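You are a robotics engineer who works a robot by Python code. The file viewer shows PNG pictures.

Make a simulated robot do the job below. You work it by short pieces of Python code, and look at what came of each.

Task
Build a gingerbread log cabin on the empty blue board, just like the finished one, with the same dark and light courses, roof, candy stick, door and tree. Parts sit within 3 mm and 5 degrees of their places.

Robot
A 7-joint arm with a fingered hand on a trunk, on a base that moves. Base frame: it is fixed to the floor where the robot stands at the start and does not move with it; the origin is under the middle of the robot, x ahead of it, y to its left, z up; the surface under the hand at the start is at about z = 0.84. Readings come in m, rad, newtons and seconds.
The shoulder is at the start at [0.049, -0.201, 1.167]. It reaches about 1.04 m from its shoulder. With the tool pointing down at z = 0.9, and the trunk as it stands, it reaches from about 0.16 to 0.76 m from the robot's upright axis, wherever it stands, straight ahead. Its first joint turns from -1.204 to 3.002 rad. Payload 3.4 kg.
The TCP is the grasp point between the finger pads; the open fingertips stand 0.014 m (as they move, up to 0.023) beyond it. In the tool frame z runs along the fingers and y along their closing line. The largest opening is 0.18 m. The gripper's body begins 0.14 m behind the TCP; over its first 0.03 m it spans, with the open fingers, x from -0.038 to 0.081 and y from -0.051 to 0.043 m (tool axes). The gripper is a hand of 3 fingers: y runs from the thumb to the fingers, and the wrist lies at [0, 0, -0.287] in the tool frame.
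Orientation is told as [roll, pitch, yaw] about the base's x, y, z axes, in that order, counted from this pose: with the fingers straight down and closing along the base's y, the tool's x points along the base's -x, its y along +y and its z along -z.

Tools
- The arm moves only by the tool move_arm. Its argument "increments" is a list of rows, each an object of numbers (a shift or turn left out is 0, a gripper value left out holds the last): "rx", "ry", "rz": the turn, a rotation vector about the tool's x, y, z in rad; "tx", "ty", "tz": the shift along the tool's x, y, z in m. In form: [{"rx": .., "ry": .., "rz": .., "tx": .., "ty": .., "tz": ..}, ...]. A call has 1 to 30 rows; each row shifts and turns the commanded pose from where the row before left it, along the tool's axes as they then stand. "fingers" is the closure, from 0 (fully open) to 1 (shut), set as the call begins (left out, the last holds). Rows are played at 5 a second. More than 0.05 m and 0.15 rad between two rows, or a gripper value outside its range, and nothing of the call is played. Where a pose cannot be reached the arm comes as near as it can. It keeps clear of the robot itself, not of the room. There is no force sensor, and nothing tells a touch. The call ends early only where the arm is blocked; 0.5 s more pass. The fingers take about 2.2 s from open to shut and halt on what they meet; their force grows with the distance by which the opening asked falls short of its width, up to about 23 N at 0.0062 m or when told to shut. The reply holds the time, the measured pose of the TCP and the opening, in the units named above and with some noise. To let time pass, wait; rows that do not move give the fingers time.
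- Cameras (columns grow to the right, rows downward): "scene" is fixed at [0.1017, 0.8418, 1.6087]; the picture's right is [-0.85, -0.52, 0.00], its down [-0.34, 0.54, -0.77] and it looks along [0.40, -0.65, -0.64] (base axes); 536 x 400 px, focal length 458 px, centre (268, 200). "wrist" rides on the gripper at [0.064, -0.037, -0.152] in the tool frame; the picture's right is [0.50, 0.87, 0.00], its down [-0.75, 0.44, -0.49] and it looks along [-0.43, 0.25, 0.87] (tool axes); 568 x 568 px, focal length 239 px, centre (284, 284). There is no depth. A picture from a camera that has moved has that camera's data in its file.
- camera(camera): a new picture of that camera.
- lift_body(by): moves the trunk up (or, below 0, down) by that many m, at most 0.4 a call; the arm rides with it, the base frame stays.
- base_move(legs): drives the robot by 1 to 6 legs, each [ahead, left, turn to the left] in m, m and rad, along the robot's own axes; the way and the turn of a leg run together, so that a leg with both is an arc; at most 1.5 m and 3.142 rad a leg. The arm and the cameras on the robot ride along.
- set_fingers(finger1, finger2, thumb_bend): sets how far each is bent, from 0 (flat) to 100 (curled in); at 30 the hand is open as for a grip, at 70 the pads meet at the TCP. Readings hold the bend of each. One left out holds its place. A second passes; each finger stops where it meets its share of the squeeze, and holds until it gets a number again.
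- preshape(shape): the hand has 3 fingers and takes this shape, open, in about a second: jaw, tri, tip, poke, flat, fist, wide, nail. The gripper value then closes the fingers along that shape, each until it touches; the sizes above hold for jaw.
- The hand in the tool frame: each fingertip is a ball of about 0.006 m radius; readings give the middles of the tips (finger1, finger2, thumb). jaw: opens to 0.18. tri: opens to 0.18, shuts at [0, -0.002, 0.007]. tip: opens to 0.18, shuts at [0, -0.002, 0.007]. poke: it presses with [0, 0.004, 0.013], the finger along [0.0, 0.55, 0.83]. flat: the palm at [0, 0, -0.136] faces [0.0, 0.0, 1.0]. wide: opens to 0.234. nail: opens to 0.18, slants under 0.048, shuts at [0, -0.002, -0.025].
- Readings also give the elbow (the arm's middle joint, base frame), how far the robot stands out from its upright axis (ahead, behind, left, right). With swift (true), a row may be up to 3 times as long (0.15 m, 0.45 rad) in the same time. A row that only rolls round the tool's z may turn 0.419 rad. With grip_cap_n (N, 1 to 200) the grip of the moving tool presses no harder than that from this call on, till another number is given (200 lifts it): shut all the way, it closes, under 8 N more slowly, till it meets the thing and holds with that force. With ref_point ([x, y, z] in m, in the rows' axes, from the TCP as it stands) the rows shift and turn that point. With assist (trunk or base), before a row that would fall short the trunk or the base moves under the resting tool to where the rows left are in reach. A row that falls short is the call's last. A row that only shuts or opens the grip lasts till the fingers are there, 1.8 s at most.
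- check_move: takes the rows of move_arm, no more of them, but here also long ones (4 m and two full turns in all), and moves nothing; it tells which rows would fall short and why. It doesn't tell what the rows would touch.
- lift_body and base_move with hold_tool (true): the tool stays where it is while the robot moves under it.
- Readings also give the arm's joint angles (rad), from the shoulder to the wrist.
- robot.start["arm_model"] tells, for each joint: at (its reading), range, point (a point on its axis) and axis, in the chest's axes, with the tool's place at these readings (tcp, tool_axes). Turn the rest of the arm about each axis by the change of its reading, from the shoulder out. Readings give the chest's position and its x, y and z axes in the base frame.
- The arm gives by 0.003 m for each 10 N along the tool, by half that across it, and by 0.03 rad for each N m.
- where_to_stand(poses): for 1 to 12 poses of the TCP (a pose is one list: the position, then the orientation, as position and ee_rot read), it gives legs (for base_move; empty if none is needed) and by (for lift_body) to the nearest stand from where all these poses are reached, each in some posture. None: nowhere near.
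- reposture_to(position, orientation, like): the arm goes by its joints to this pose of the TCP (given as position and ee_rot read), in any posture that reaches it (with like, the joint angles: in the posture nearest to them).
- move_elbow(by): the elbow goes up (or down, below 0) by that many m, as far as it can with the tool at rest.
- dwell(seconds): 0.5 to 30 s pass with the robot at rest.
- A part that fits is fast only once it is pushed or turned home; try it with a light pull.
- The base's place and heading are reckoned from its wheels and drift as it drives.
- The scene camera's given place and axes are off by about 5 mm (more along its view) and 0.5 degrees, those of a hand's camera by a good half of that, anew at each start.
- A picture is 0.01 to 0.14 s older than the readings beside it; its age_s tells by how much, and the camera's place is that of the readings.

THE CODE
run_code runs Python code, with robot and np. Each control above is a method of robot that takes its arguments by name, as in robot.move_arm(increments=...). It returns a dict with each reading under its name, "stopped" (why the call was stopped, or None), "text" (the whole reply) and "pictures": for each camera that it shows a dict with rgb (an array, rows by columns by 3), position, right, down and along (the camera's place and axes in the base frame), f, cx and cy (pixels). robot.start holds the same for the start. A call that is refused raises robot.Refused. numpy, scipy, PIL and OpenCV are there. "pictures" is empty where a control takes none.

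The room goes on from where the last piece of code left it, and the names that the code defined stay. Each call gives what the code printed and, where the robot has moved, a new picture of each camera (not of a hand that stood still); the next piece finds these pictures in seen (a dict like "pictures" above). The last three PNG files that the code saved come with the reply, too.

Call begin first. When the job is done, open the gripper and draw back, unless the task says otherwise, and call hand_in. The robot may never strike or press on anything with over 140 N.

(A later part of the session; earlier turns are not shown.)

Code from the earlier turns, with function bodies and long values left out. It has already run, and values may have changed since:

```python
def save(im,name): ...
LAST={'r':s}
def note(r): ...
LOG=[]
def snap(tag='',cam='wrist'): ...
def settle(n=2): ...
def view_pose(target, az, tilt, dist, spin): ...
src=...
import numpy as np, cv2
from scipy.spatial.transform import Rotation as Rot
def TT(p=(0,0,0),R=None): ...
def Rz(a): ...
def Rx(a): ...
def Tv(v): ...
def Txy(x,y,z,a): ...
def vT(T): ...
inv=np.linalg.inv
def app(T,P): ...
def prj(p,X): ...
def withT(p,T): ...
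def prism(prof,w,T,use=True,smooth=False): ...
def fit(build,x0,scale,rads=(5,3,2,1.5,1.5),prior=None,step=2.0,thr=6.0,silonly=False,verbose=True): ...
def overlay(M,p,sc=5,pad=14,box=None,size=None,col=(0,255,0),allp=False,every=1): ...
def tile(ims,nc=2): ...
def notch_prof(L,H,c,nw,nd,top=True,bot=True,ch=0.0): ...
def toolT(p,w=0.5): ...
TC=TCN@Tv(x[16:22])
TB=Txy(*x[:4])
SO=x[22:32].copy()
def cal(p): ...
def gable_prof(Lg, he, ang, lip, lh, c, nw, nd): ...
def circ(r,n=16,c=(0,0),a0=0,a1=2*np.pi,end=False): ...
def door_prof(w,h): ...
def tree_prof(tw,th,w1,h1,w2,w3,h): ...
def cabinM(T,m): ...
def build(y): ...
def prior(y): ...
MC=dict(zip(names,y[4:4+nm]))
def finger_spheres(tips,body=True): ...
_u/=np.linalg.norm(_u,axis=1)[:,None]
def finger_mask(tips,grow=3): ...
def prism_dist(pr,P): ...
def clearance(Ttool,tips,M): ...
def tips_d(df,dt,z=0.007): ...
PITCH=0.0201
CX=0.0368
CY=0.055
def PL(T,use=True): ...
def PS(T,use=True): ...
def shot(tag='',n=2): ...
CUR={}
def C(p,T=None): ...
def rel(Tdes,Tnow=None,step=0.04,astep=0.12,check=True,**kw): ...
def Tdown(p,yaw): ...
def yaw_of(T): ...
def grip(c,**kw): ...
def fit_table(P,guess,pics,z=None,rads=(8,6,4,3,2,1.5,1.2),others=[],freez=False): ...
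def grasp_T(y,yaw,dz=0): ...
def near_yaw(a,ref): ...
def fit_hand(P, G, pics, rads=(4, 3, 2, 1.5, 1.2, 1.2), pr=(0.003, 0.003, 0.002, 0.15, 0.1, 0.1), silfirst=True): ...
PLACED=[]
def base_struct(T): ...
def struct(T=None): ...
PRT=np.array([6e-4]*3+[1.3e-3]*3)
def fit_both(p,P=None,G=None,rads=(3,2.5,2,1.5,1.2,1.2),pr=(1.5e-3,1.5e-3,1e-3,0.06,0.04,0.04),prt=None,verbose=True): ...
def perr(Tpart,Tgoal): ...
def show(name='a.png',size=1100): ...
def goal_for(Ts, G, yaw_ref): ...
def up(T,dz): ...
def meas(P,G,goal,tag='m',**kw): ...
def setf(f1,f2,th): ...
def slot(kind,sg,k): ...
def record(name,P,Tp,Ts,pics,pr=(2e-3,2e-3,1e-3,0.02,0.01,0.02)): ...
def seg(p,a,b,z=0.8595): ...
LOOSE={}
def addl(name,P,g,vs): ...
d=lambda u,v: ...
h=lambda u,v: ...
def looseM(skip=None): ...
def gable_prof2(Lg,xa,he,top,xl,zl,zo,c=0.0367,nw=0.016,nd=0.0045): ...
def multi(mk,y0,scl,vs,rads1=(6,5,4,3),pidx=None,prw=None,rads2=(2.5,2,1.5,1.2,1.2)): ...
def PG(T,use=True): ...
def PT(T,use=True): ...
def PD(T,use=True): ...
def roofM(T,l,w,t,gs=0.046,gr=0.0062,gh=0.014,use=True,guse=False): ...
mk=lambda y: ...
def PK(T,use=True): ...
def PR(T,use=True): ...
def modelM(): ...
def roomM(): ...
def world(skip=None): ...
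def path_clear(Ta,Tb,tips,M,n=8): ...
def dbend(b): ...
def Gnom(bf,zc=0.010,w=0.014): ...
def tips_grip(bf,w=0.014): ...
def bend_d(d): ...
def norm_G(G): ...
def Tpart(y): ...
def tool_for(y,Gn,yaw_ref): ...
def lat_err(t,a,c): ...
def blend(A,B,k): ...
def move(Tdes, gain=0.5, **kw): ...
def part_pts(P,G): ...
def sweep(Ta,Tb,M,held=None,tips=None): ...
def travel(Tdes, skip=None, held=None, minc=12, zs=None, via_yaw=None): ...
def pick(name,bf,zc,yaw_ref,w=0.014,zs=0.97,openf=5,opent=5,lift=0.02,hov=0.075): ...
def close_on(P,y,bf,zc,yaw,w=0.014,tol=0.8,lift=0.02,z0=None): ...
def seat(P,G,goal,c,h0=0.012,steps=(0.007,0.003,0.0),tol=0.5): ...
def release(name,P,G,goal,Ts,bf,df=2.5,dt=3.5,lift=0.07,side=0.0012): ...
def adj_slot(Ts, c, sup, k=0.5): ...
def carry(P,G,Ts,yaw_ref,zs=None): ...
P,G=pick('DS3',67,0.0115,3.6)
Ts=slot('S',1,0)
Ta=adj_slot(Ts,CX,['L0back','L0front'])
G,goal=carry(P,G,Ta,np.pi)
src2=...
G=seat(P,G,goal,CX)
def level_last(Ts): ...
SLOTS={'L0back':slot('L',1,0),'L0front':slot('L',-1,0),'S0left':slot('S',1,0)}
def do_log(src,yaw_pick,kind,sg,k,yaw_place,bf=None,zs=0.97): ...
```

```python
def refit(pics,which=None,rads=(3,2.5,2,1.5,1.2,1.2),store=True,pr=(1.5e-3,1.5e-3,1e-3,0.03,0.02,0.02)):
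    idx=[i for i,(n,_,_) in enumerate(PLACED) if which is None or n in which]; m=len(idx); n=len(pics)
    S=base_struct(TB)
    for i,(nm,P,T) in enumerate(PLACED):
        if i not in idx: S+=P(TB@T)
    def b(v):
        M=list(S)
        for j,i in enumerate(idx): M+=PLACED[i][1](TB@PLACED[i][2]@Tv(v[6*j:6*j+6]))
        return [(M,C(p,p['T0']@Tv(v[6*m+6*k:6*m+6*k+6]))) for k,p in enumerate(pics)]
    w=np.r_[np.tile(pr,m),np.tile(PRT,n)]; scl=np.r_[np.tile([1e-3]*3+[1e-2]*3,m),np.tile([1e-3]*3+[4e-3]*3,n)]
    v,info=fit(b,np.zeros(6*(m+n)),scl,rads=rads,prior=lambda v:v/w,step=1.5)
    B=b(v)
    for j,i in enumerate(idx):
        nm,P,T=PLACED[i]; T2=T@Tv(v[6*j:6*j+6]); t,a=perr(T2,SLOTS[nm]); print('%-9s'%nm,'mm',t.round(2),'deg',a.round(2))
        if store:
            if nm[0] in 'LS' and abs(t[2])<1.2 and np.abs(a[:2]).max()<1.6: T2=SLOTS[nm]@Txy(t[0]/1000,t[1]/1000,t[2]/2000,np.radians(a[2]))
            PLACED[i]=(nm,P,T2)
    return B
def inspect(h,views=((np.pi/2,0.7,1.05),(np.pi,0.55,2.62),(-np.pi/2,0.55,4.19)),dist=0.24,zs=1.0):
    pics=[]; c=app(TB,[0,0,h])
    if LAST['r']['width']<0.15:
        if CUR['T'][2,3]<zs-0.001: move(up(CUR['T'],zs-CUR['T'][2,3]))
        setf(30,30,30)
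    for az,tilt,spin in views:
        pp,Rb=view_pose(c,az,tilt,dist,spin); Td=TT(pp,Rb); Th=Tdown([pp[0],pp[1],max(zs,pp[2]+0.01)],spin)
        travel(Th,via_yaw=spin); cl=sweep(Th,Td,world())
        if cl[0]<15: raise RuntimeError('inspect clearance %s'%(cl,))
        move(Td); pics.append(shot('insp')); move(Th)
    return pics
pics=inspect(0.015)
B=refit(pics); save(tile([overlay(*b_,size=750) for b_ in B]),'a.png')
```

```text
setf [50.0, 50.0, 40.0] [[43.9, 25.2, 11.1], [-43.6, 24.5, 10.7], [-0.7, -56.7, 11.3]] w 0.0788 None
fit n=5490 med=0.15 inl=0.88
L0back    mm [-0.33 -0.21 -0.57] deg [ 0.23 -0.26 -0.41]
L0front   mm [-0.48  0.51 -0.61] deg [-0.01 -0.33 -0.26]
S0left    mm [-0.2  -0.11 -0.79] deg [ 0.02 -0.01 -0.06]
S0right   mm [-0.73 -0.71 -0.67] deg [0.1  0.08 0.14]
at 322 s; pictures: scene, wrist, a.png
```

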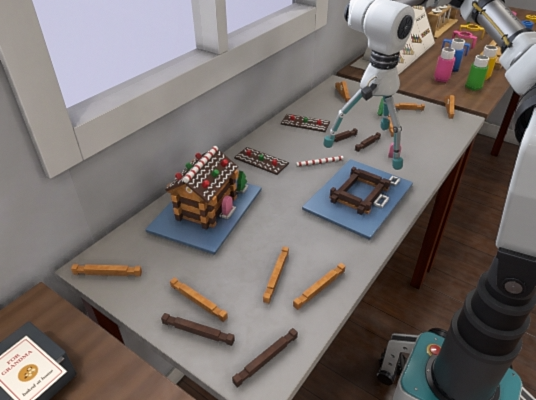

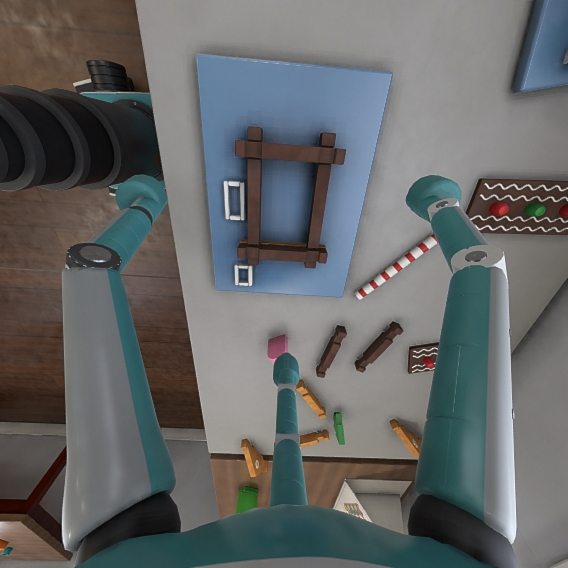

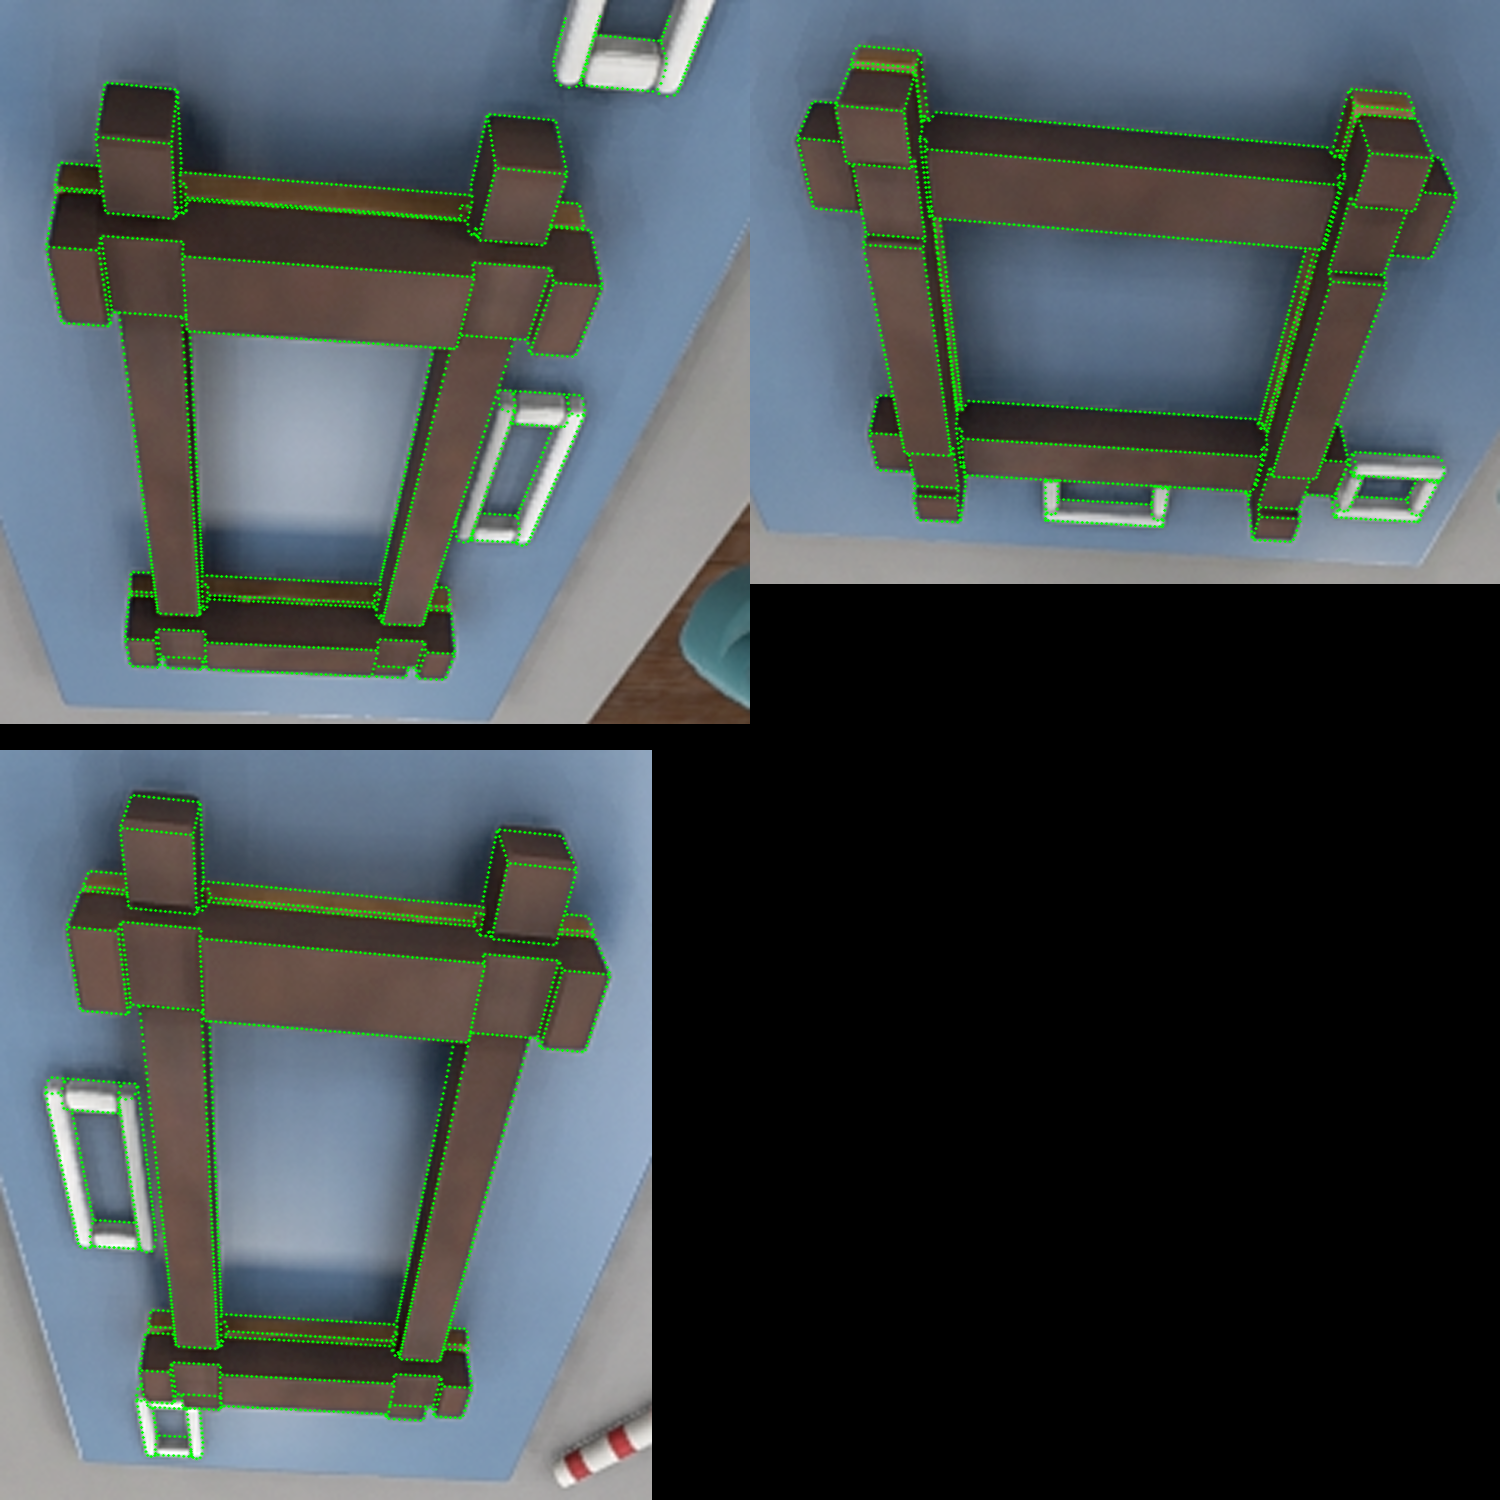

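```python
ids=[i for i,p in enumerate(LOG) if p['tag'] in('h','g')]
def near_pics(y): return [i for i in ids if np.linalg.norm(LOG[i]['T0'][:2,3]-y[:2])<0.02]
vs=near_pics(np.array([0.325,-0.446]))[:3]+[10,11,9,22]+near_pics(np.array([0.291,-0.536]))[:3]
print(vs)
def mk(y):
    L,c,nw,H,nd,W=y[7:]
    return [prism(notch_prof(L,H,c,nw,nd),W,Txy(y[3*k],y[3*k+1],y[6]-H/2,y[3*k+2])) for k in range(2)]
vs=vs[:7]
y,B=multi(mk,[0.3246,-0.4461,-2.6294,0.2914,-0.5357,2.6765,0.8502,0.1094,0.0367,0.016,0.018,0.0045,0.0137],[1e-3,1e-3,1e-2]*2+[1e-3]*7,vs,pidx=range(6),prw=np.r_[[1]*6,0.5e-3,[1.5e-3]*6],rads1=(2,))
save(tile([overlay(*B[k],size=750) for k in(0,2)]),'a.png')
# dims from the placed logs
def b(v):
    M=base_struct(TB)
    for j,(nm,P,T) in enumerate(PLACED):
        L,c,nw,H,nd,W=v[:6] if nm[0]=='S' else v[6:12]
        M.append(prism(notch_prof(L,H,c,nw,nd),W,TB@T@Tv(v[12+6*j:18+6*j])@TT([0,0,-H/2])))
    return [(M,C(p,p['T0']@Tv(v[36+6*k:42+6*k]))) for k,p in enumerate(pics)]
v0=np.r_[0.1094,0.0367,0.016,0.018,0.0045,0.0137,0.1488,0.0549,0.016,0.018,0.0045,0.0137,np.zeros(42)]
w=np.r_[[1e-3]*12,np.tile([1e-3]*3+[0.003,0.003,0.02],4),np.tile(PRT,3)]
v,info=fit(b,v0,np.r_[[1e-3]*12,np.tile([1e-3]*3+[4e-3]*3,7)],rads=(2,1.5,1.2,1.2,1.2),prior=lambda v:(v-v0)/w,step=1.5); print((v[:12]*1000).round(2))
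```

```text
[66, 67, 68, 10, 11, 9, 22, 83, 84, 85]
fit n=2757 med=0.11 inl=0.93
[  324.6  -446.1 -2629.9   291.2  -535.7  2676.9   850.2   108.9    37.     16.     17.9     4.6    13.7]
fit n=5568 med=0.15 inl=0.88
[109.34  36.52  16.13  18.1    4.61  13.61 149.49  55.07  16.92  18.09   4.66  13.66]
at 322 s; pictures: a.png
```

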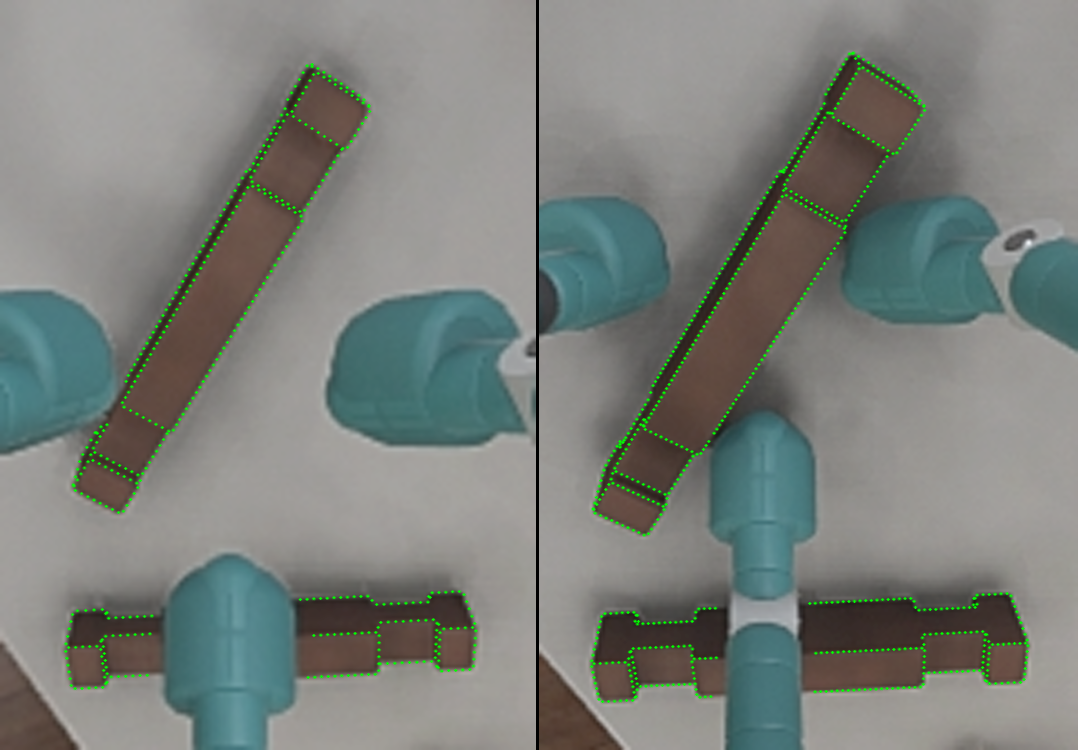

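```python
def slot(kind,sg,k):
    if kind=='L': return TT([sg*CX,0,0.0096+k*PITCH],Rz(np.pi/2))
    return TT([0,sg*CY,0.0096+(k+.5)*PITCH])
SLOTS.update({'L0back':slot('L',1,0),'L0front':slot('L',-1,0),'S0left':slot('S',1,0),'S0right':slot('S',-1,0)})
SLOTS['door']=TT([SO[0],SO[1],0],Rz(np.pi/2)); SLOTS['tree']=TT([SO[4],SO[5],0],Rz(np.pi/2))
full=cabinM(TB,MC)[:-1]
for nm,hg,bf in[('door',0.038,68),('tree',0.036,68.5)]:
    Gn=Gnom(bf,0.007+hg,0.0115)
    for yr in(np.pi/2,3*np.pi/2):
        g=goal_for(SLOTS[nm],Gn,yr)@inv(Gn); tp=tips_d(dbend(bf-3),-tips_grip(bf,0.0115)[2][1]+0.006)
        print(nm,round(yr,2),'finished cabin',sweep(up(g,0.08),g,full,tips=tp),'now',sweep(up(g,0.08),g,struct(),tips=tp))
D_=PD(TB@SLOTS['door'])+PT(TB@SLOTS['tree'])
for k in(1,2,3):
    for bf in(59,62):
        Gn=Gnom(bf,0.0112); g=goal_for(slot('L',-1,k),Gn,np.pi/2)@inv(Gn)
        print('front',k,bf,sweep(up(g,0.05),g,D_,tips=tips_grip(bf)),end=' ')
    for yr in(np.pi,0):
        Gn=Gnom(67,0.0112); g=goal_for(slot('S',-1,k),Gn,yr)@inv(Gn); print('right',k,round(yr),sweep(up(g,0.05),g,D_,tips=tips_grip(64)),end=' ')
    print()
```

```text
door 1.57 finished cabin (-17.3, 13) now (10.1, 11)
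door 4.71 finished cabin (-14.4, 13) now (9.9, 11)
tree 1.57 finished cabin (1.5, 19) now (11.6, 13)
tree 4.71 finished cabin (-13.3, 18) now (6.9, 13)
front 1 59 (6.8, 0) front 1 62 (1.1, 0) right 1 3 (13.3, 1) right 1 0 (25.8, 0) 
front 2 59 (13.4, 0) front 2 62 (8.8, 0) right 2 3 (20.9, 1) right 2 0 (34.8, 0) 
front 3 59 (27.5, 0) front 3 62 (23.9, 0) right 3 3 (30.6, 1) right 3 0 (46.6, 0)
at 322 s; pictures: none, as the robot has not moved
```

```python
YADJ={'v':-0.0005}
def close_on(P,y,bf,zc,yaw,w=0.014,tol=0.8,lift=0.02,z0=None):
    Gn=Gnom(bf,zc,w); Gn[1,3]+=YADJ['v']
    for it in range(5):
        p=shot('g'); y,info=fit_table(P,y,[p],z0,rads=(3,2,1.5,1.2),freez=True)
        Td=tool_for(y,Gn,yaw); e=vT(inv(Td)@p['T0'])*1000; print('  err',e.round(1))
        if info['inl']<0.6: raise RuntimeError('bad fit')
        if np.abs(e[:3]).max()<tol+0.1*it and abs(e[5])<10: break
        move(Td,step=0.005,gain=0.7)
    G=norm_G(inv(CUR['T'])@Tpart(y))
    Gf,info=fit_hand(P,G,[p]); CUR['bias']=inv(G)@Gf; print('  bias',(vT(CUR['bias'])*1000).round(1))
    bt=bend_d(-(Gn[1,3]-w/2-0.0045))
    setf(bf-1.5,bf-1.5,bt-2); setf(bf,bf,bt-1); setf(bf,bf,bt+4)
    p=shot('g'); G,info=fit_hand(P,Gf,[p])
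    if lift:
        move(up(CUR['T'],lift),step=0.007); p=shot('l'); G,info=fit_hand(P,G,[p]); print(LAST['r']['bend'],LAST['r']['fingertips'])
        if info['inl']<0.6: raise RuntimeError('bad hand fit')
    return G
note(robot.move_arm(increments=[{}],grip_cap_n=5))
y=LOOSE['door'][1]; Gn=Gnom(68,0.044,0.0115)
for yr in(y[2],y[2]+np.pi):
    Td=tool_for(y,Gn,yr); print(round(yaw_of(Td),2),sweep(up(Td,0.075),Td,world('door'),tips=tips_d(dbend(62),0.029)))
YADJ['v']=0.0007
P,G=pick('door',68,0.044,3.54,w=0.0115,zs=0.99,hov=0.06)
save(overlay(P(G),withT(CUR['p'],TC),size=900,pad=30),'a.png')
```

```text
0.4 (60.4, 3)
3.54 (45.1, 3)
setf [40.0, 40.0, 33.0] [[62.3, 36.4, 13.4], [-63.4, 36.9, 12.8], [-0.2, -72.1, 12.9]] w 0.1108 None
door yaw 3.54 approach clearance (7.3, 3)
table fit [ 0.3864 -0.2952  0.3979  0.8403] n 62 med 0.15 inl 0.84
table fit [ 0.3872 -0.2956  0.3981  0.8403] n 76 med 0.23 inl 0.90
table fit [ 0.3865 -0.2949  0.4022  0.8399] n 88 med 0.29 inl 0.83
  err [ 0.5  1.5 -0.5  1.6 -0.4  6.1]
table fit [ 0.3867 -0.2955  0.4032  0.8406] n 85 med 0.16 inl 0.83
  err [ 0.4 -0.3  0.4  1.7  0.3 -1.2]
in hand mm [-0.03 -4.49 43.62] deg [-0.03 -1.88 -0.25] n 116 med 0.16 inl 0.90 sd [ 0.56  0.35  1.52  7.54 19.49 11.83]
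  bias [  0.4  -0.    0.    1.2 -33.1  -3.2]
setf [66.0, 66.0, 64.0] [[13.8, 7.1, 7.1], [-13.6, 7.3, 7.0], [0.0, -19.7, 7.3]] w 0.0163 None
setf [68.0, 68.0, 65.0] [[9.6, 6.0, 6.9], [-9.9, 5.3, 7.2], [0.0, -18.0, 6.5]] w 0.0107 None
setf [68.0, 68.0, 68.0] [[10.2, 6.2, 7.9], [-9.0, 5.2, 7.3], [0.1, -14.7, 9.3]] w 0.0082 None
in hand mm [ 0.05 -4.68 43.57] deg [ 0.25 -1.41  1.65] n 57 med 0.09 inl 0.90 sd [ 0.62  0.44  1.84  9.78 23.86 15.34]
in hand mm [-1.34 -4.68 43.78] deg [0.23 1.57 1.56] n 58 med 0.08 inl 0.93 sd [ 0.56  0.4   1.82  8.68 24.62 14.96]
[68.0, 68.0, 68.0] [[0.0102, 0.0062, 0.0079], [-0.009, 0.0052, 0.0073], [0.0001, -0.0147, 0.0093]]
at 338 s; pictures: scene, wrist, a.png
```

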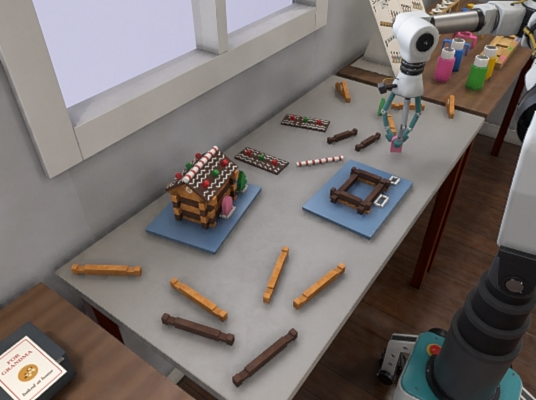

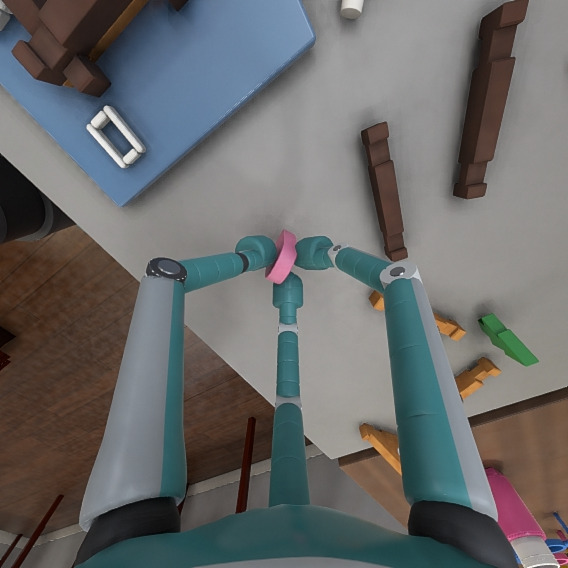

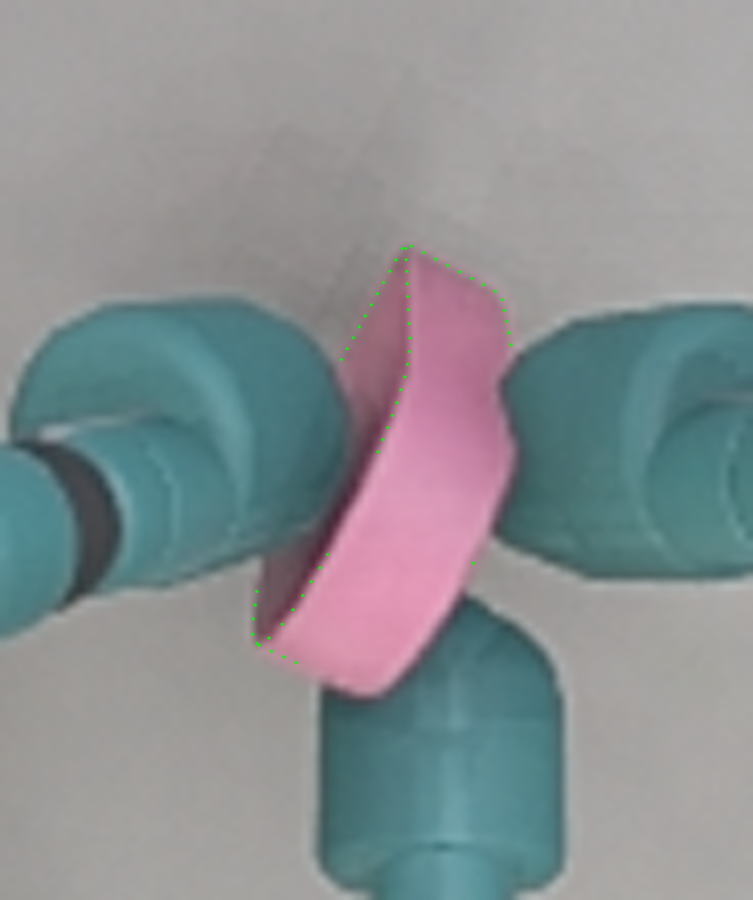

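```python
def finger_depth(tips,grow=2):
    p=withT(dict(f=238.9,cx=284,cy=284),TC); D=np.full((568,568),9.,np.float32)
    S=finger_spheres(tips,False); dist=np.linalg.norm(S[:,:3]-p['position'],axis=1)
    for i in np.argsort(-dist):
        s=S[i]; uv=prj(p,s[:3]+s[3]*_u); cv2.fillConvexPoly(D,cv2.convexHull(np.round(uv-.5).astype(np.int32)),float(dist[i]-0.3*s[3]))
    D=cv2.erode(D,cv2.getStructuringElement(cv2.MORPH_ELLIPSE,(2*grow+1,2*grow+1))); D[490:]=0
    return D
src=src.replace("    if p.get('mask') is not None: ok&=~p['mask']","    if p.get('fdepth') is not None: ok&=p['fdepth'][uv[:,1].astype(int),uv[:,0].astype(int)]>np.linalg.norm(X-C,axis=1)\n    elif p.get('mask') is not None: ok&=~p['mask']")
open('vis.py','w').write(src); exec(src)
def shot(tag='',n=2):
    settle(n); p=snap(tag); p['fdepth']=finger_depth(p['read']['fingertips']); p['T0']=toolT(p); CUR['T']=p['T0']; CUR['p']=p; return p
p=shot('door')
G0=TT([-0.4e-3,-4.6e-3,0.0437],Rx(np.pi)@Rz(0.02))
G,info=fit_hand(P,G0,[p],pr=(3e-3,3e-3,0.5e-3,0.1,0.1,0.1))
save(overlay(P(G),withT(p,TC),size=700,pad=30),'b.png')
def meas2(P,G,goal,tag='m',Gref=None,**kw):
    if Gref is not None: G=G.copy(); G[2,3]=Gref
    return meas(P,G,goal,tag,**kw)
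PRS=(1.5e-3,1.5e-3,0.3e-3,0.04,0.04,0.04)
goal=goal_for(SLOTS['door'],G,np.pi/2); H=part_pts(P,G)
print('seat clearance',clearance(goal@inv(G),LAST['r']['fingertips'],world()))
move(up(CUR['T'],0.97-CUR['T'][2,3]),step=0.02)
travel(up(goal,0.06)@inv(G),held=H,zs=0.97); G,t,a=meas2(P,G,goal,Gref=0.0438,pr=PRS)
move(up(goal,0.028)@inv(G),step=0.015,gain=0.8); G,t,a=meas2(P,G,goal,Gref=0.0438,pr=PRS)
move(up(goal,0.013)@inv(G),step=0.008,gain=0.6); G,t,a=meas2(P,G,goal,Gref=0.0438,pr=PRS); show()
```

```text
in hand mm [-1.33 -4.66 43.72] deg [0.14 1.23 1.49] n 84 med 0.10 inl 0.96 sd [ 0.35  0.31  0.49  7.03 18.48 13.43]
seat clearance (np.float64(6.4), 71, 2, 65)
 corr [-0.4 -0.5 -0.3  0.5 -0.2  0.2] struct n1381 med 0.19 in 0.91 held n76 med 0.12 in 0.99
m part-goal mm [ 0.79  0.11 60.07] deg [-0.41 -0.49 -0.04] | hand [-1.4 -4.6 43.8] [-0.1  0.8  1.8]
 corr [ 0.1  0.   0.6 -0.1  0.1  0.3] struct n1555 med 0.20 in 0.91 held n76 med 0.17 in 0.96
m part-goal mm [-0.74 -0.68 28.19] deg [-0.05 -0.31  0.04] | hand [-1.2 -4.5 43.8] [-0.2  0.6  1.9]
 corr [ 0.4 -0.3 -0.4  0.3 -0.1  1. ] struct n1654 med 0.23 in 0.91 held n80 med 0.12 in 1.00
m part-goal mm [-1.03  0.16 13.32] deg [ 0.1   0.26 -0.19] | hand [-1.1 -4.6 43.8] [-0.   0.4  1.7]
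at 348 s; pictures: scene, wrist, b.png, a.png
```

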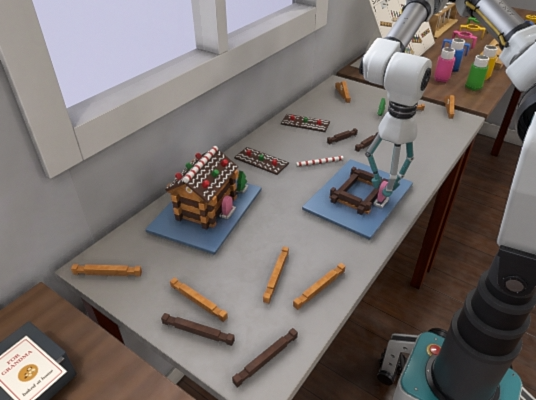

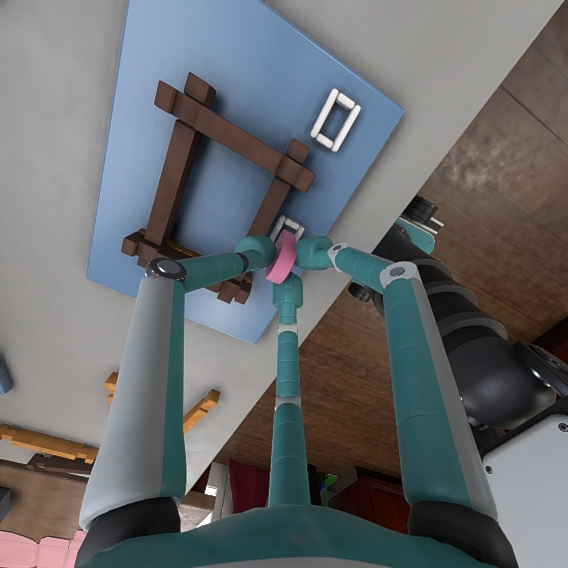

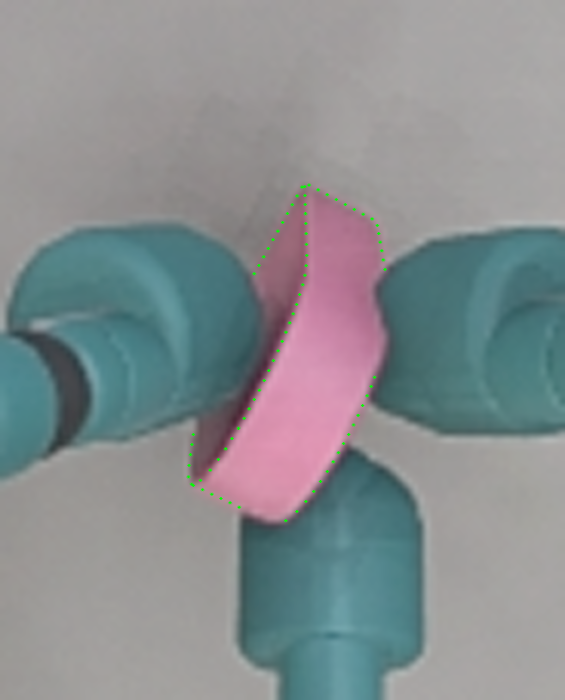

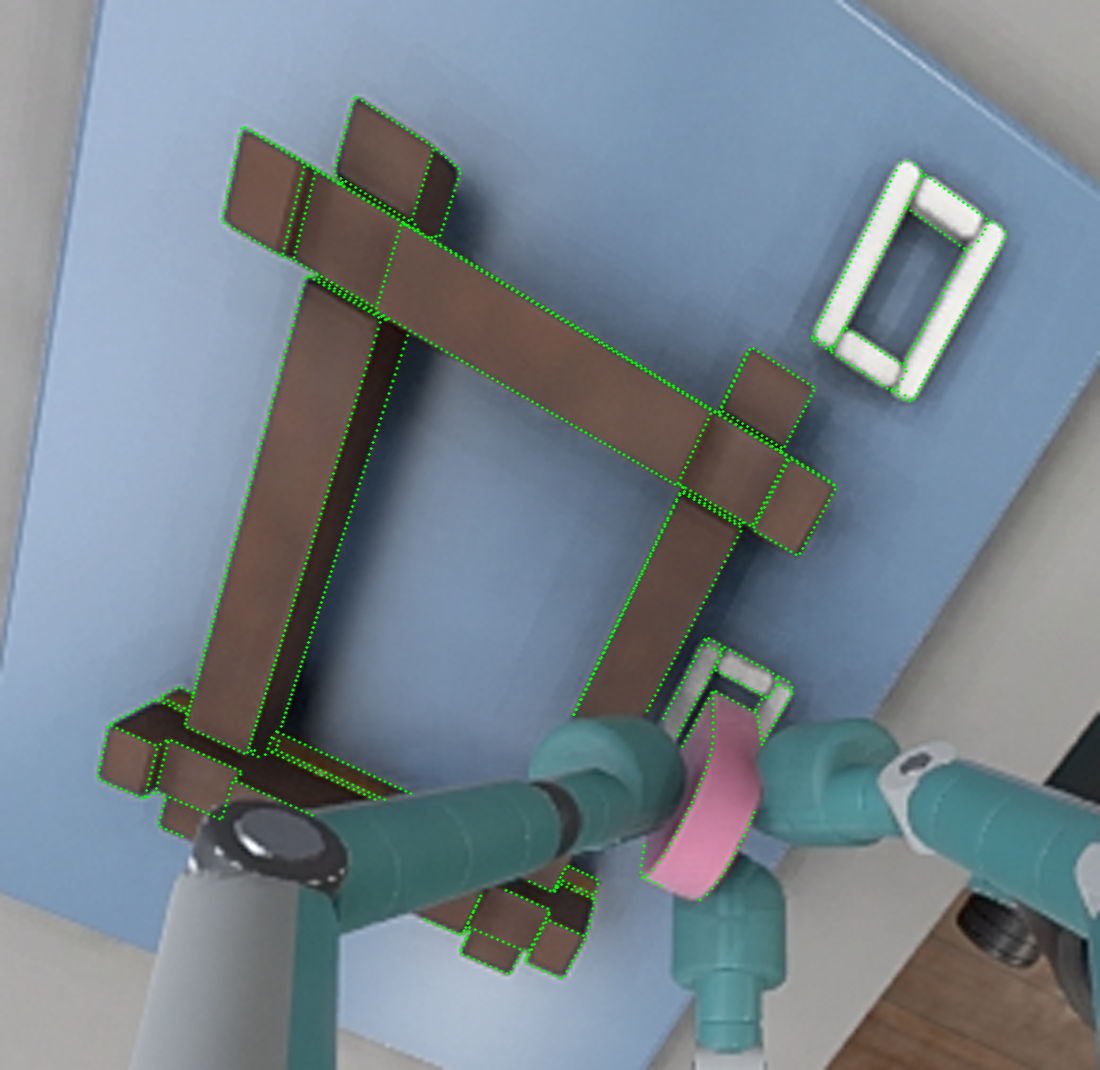

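```python
def seat(P,G,goal,c,h0=0.012,steps=(0.007,0.003,0.0),tol=0.5,slipa=0.025,**kw):
    for it in range(8):
        move(up(goal,h0)@inv(G),step=0.006,gain=0.7 if it==0 else 0.4); G,t,a=meas(P,G,goal,'align',verbose=False,**kw); CUR['G']=G
        if it>0 and lat_err(t,a,c)<tol+0.04*it and abs(t[2]-h0*1000)<1.2: break
    else: raise RuntimeError('no alignment')
    Gs=G.copy()
    for hh in steps:
        move(up(goal,hh)@inv(G),step=0.0025,gain=0.35); G,t,a=meas(P,G,goal,'down%.0f'%(hh*1000),verbose=False,**kw); CUR['G']=G
        slip=vT(inv(Gs)@G)
        if hh>0.001 and (abs(slip[2])>0.0012 or abs(slip[4])>slipa or lat_err(t,a,c)>1.5): show(); raise RuntimeError('check: slip %s'%slip)
    for it in range(2):
        if t[2]>0.8 or lat_err(t,a,c)>0.9:
            move(goal@inv(G),step=0.0025,gain=0.5); G,t,a=meas(P,G,goal,'down',verbose=False,**kw); CUR['G']=G
    return G
G=seat(P,G,goal,0.016,h0=0.011,steps=(0.006,0.003,0.0),slipa=0.05,pr=PRS); show()
```

```text
align part-goal mm [ 2.49  0.24 10.62] deg [-0.14 -2.61  0.19] | hand [ 0.4 -4.6 43.8] [-0.1 -2.   1.7]
align part-goal mm [-1.38  0.5  10.83] deg [0.13 1.87 0.16] | hand [-1.  -4.5 43.9] [-0.2 -0.   1.7]
align part-goal mm [-0.    0.46 10.92] deg [-0.02  0.38  0.24] | hand [-1.2 -4.5 43.9] [-0.2  0.2  1.8]
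down6 part-goal mm [ 1.1  -0.24  5.92] deg [ 0.05 -2.52 -0.12] | hand [ 0.6 -4.6 43.9] [-0.1 -2.3  1.8]
down3 part-goal mm [ 0.78 -0.05  3.65] deg [-0.59 -1.18 -0.12] | hand [ 1.2 -4.3 43.8] [-0.5 -3.3  1.8]
Traceback (most recent call last):
  File "code53", line 16, in <module>
    G=seat(P,G,goal,0.016,h0=0.011,steps=(0.006,0.003,0.0),slipa=0.05,pr=PRS); show()
  File "code53", line 11, in seat
    if hh>0.001 and (abs(slip[2])>0.0012 or abs(slip[4])>slipa or lat_err(t,a,c)>1.5): show(); raise RuntimeError('check: slip %s'%slip)
                                                                                               ^^^^^^^^^^^^^^^^^^^^^^^^^^^^^^^^^^^^^^^^^
RuntimeError: check: slip [ 0.00238 -0.00032  0.00003 -0.00582 -0.0624  -0.00058]
at 355 s; pictures: scene, wrist, a.png
```

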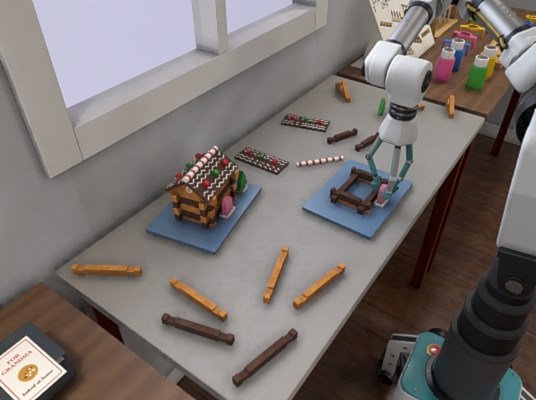

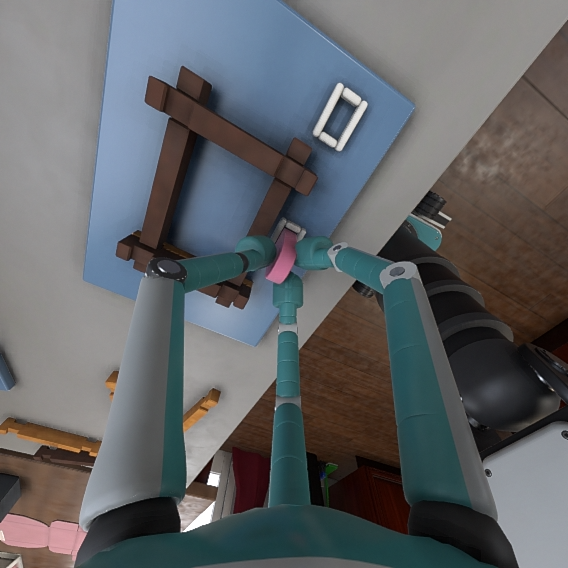

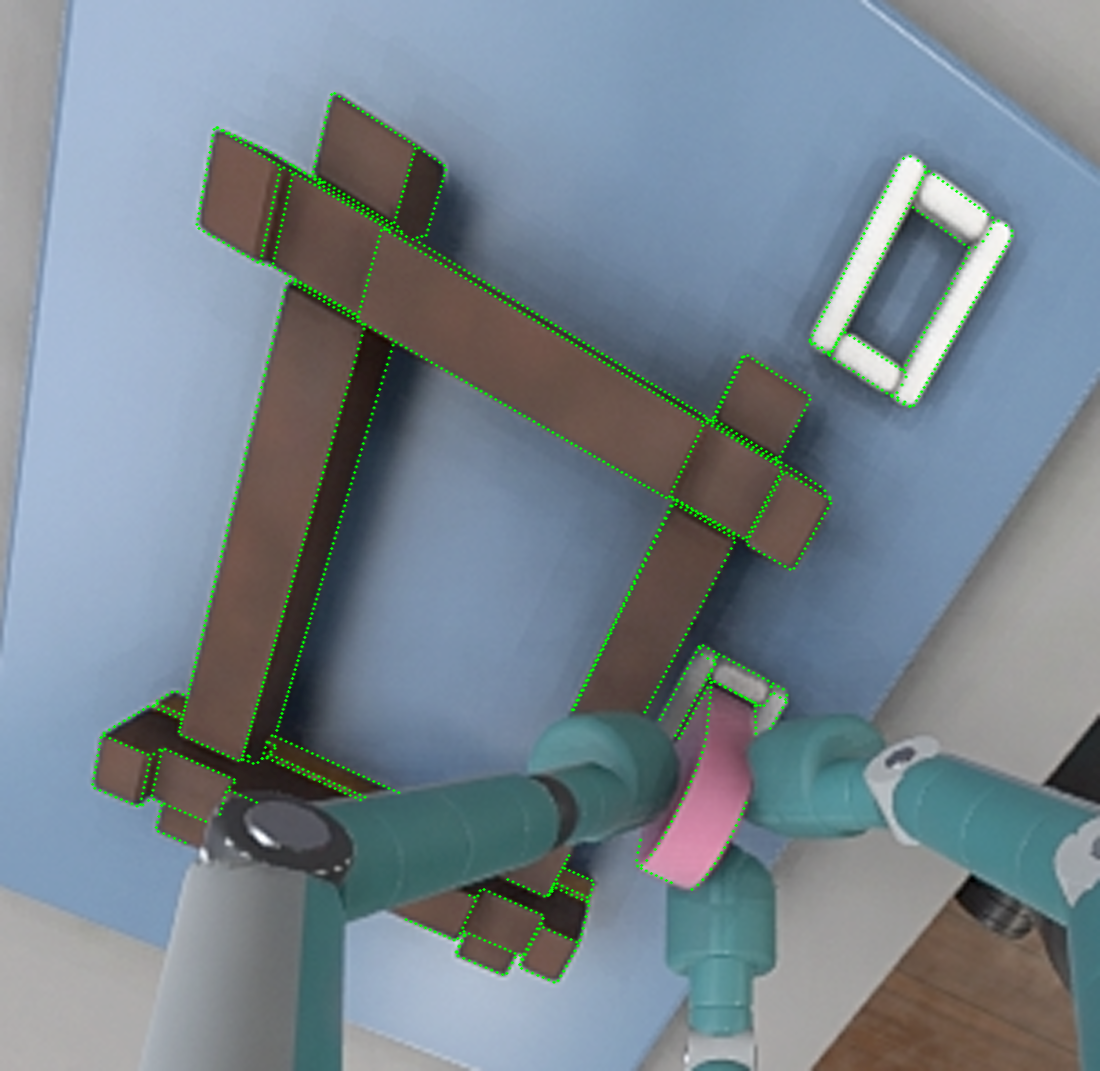

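```python
Gd=TT([-1.15e-3,-4.55e-3,0.0438],Rx(np.pi)@Rot.from_euler('xyz',np.radians([-0.1,0.4,1.8])).as_matrix())
ims=[]
for p in [LOG[-7],LOG[-3],LOG[-2],LOG[-1]]:
    ims.append(overlay(P(Gd),withT(p,TC),box=[258,210,318,290],size=750,every=2))
save(tile(ims,4)[:, :2400],'a.png')
```

```text
at 355 s; pictures: none, as the robot has not moved
```

View /workdir/runs/start0/a.png

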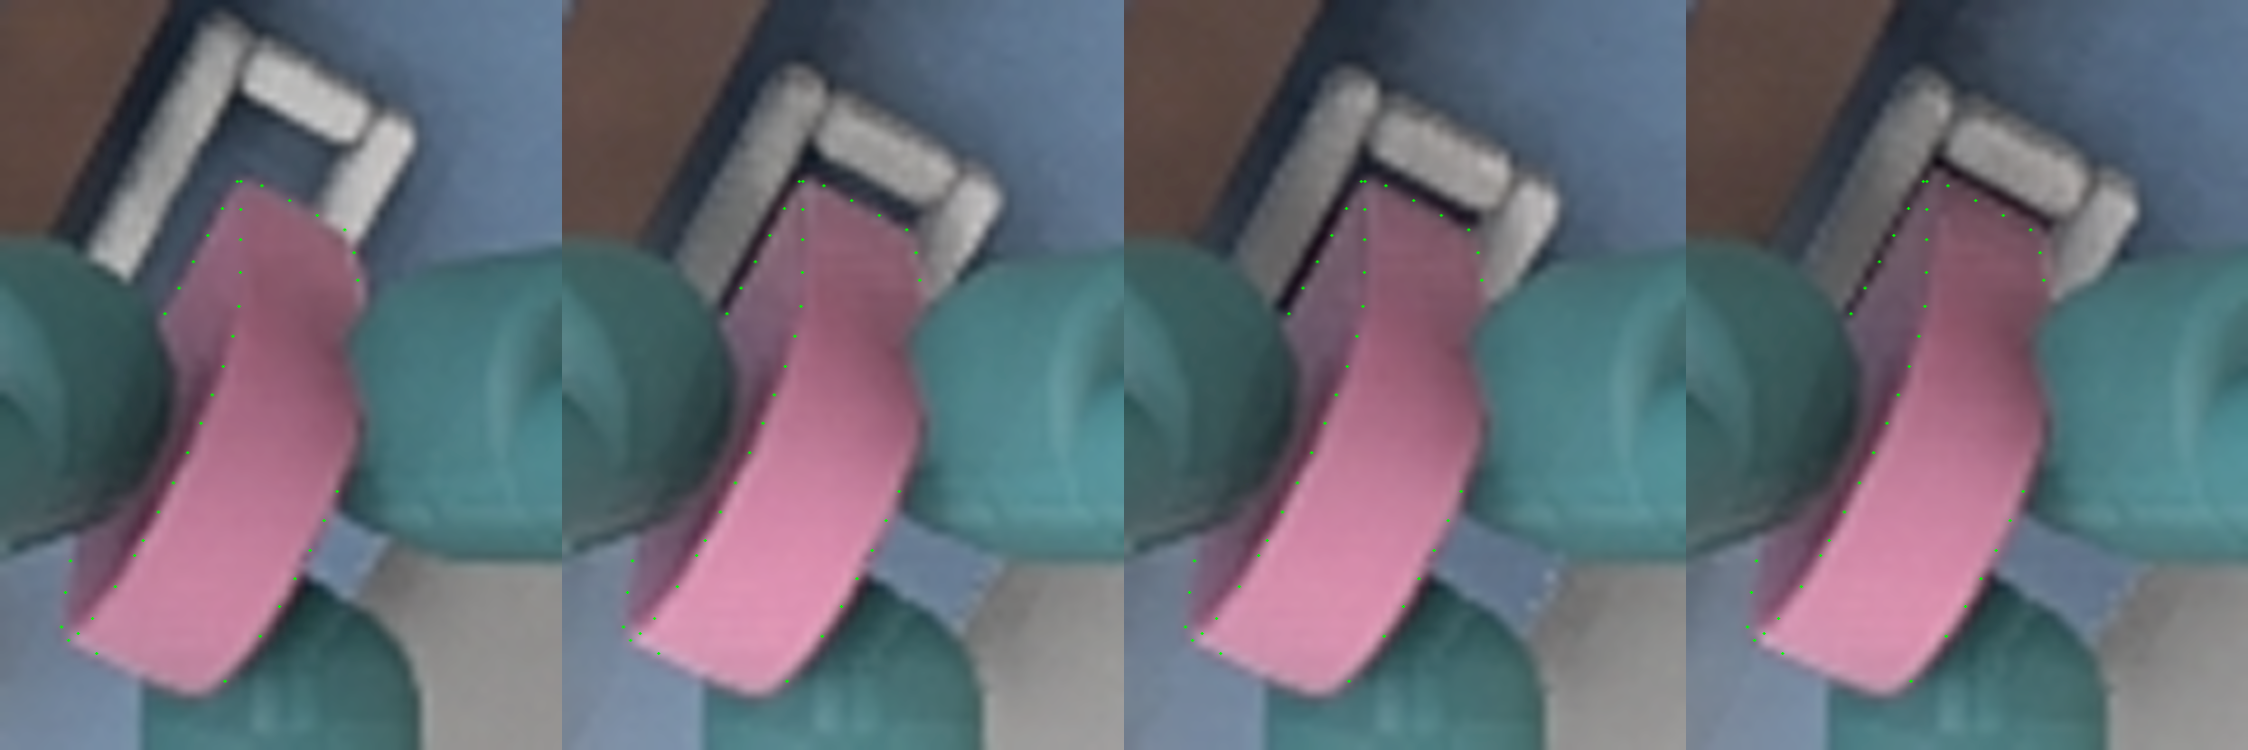

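```python
G=Gd@Tv([0.0009,-0.0002,0,-0.004,-0.024,0])
kw=dict(rads=(1.0,1.0,0.8,0.8),pr=(0.6e-3,0.6e-3,0.3e-3,0.015,0.015,0.02))
G,t,a=meas(P,G,goal,'now',**kw)
move(up(goal,0.0015)@inv(G),step=0.002,gain=1.0); G,t,a=meas(P,G,goal,'d1',**kw)
move(goal@inv(G),step=0.002,gain=0.5); G,t,a=meas(P,G,goal,'d0',**kw)
save(overlay(*CUR['M'],box=[250,205,330,295],size=800),'b.png')
```

```text
corr [-0.3 -0.6 -0.2  0.4 -0.3  0.9] struct n1654 med 0.18 in 0.94 held n84 med 0.08 in 0.98
now part-goal mm [-0.79 -0.03  3.79] deg [-0.57  1.26 -0.18] | hand [-0.3 -4.2 43.8] [-0.5 -0.9  1.7]
 corr [ 0.1 -0.1  0.2  0.4 -0.4 -0. ] struct n1670 med 0.22 in 0.94 held n84 med 0.12 in 0.99
d1 part-goal mm [0.13 0.69 1.09] deg [ 0.34 -0.12 -0.04] | hand [-0.2 -4.4 43.8] [-0.4 -1.1  1.7]
 corr [ 0.1 -0.1  0.1  0.3 -0.3 -0. ] struct n1658 med 0.22 in 0.94 held n75 med 0.14 in 0.99
d0 part-goal mm [0.16 0.78 1.08] deg [ 0.46 -0.14 -0.12] | hand [-0.2 -4.5 43.8] [-0.2 -1.1  1.7]
at 357 s; pictures: scene, wrist, b.png
```

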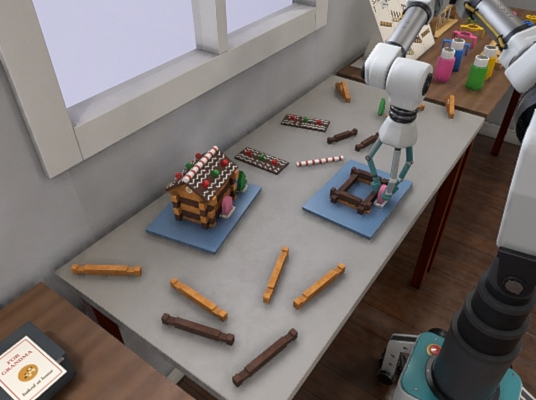

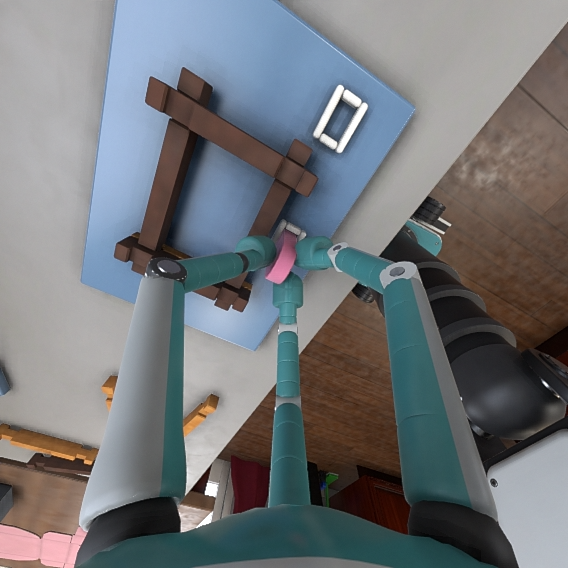

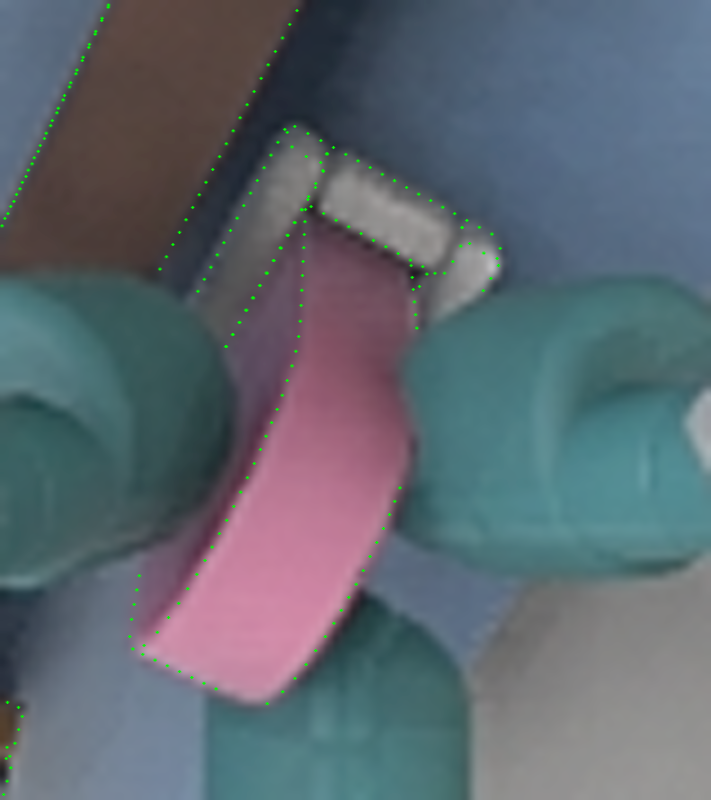

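```python
move(up(goal,0.0003)@inv(G),step=0.002,gain=0.7); G,t,a=meas(P,G,goal,'d0',**kw)
def release2(name,P,G,goal,Ts,bf,df,dt,side,lift,rise=0.03,**kw):
    bt=bend_d(-LAST['r']['fingertips'][2][1])
    setf(bf-df,bf-df,bt-dt); G2,t,a=meas(P,G,goal,'released',verbose=False,**kw); Tp=CUR['T']@G2; p1=CUR['p']
    T1=CUR['T']@TT([0,side,0]); print('clear',clearance(T1,LAST['r']['fingertips'],P(Tp)))
    move(up(T1,0.001)); move(up(T1,rise),step=0.006); move(up(T1,lift)); p2=shot('after')
    record(name,P,Tp,Ts,[p1,p2]); show()
release2('door',P,G,goal,SLOTS['door'],68,5,3.5,0.001,0.06,**kw)
```

```text
corr [ 0.4 -0.1  0.5  0.  -0.1  0.1] struct n1683 med 0.20 in 0.95 held n78 med 0.11 in 0.95
d0 part-goal mm [-0.25 -0.6  -0.39] deg [-0.03 -0.07 -0.07] | hand [-0.3 -4.4 43.8] [-0.1 -1.2  1.7]
setf [63.0, 63.0, 62.0] [[19.2, 11.2, 6.9], [-19.7, 11.2, 6.9], [0.2, -23.3, 7.1]] w 0.025 None
released part-goal mm [ 0.01 -0.4  -0.52] deg [-0.33 -0.15 -0.56] | hand [-0.3 -4.2 43.8] [-0.3 -1.3  1.2]
clear (np.float64(5.2), 0, 1, 38)
RECORD door mm [-0.07  0.5  -0.41] deg [ 0.5   0.15 -0.71] med 0.21 inl 0.88
at 364 s; pictures: scene, wrist, a.png
```

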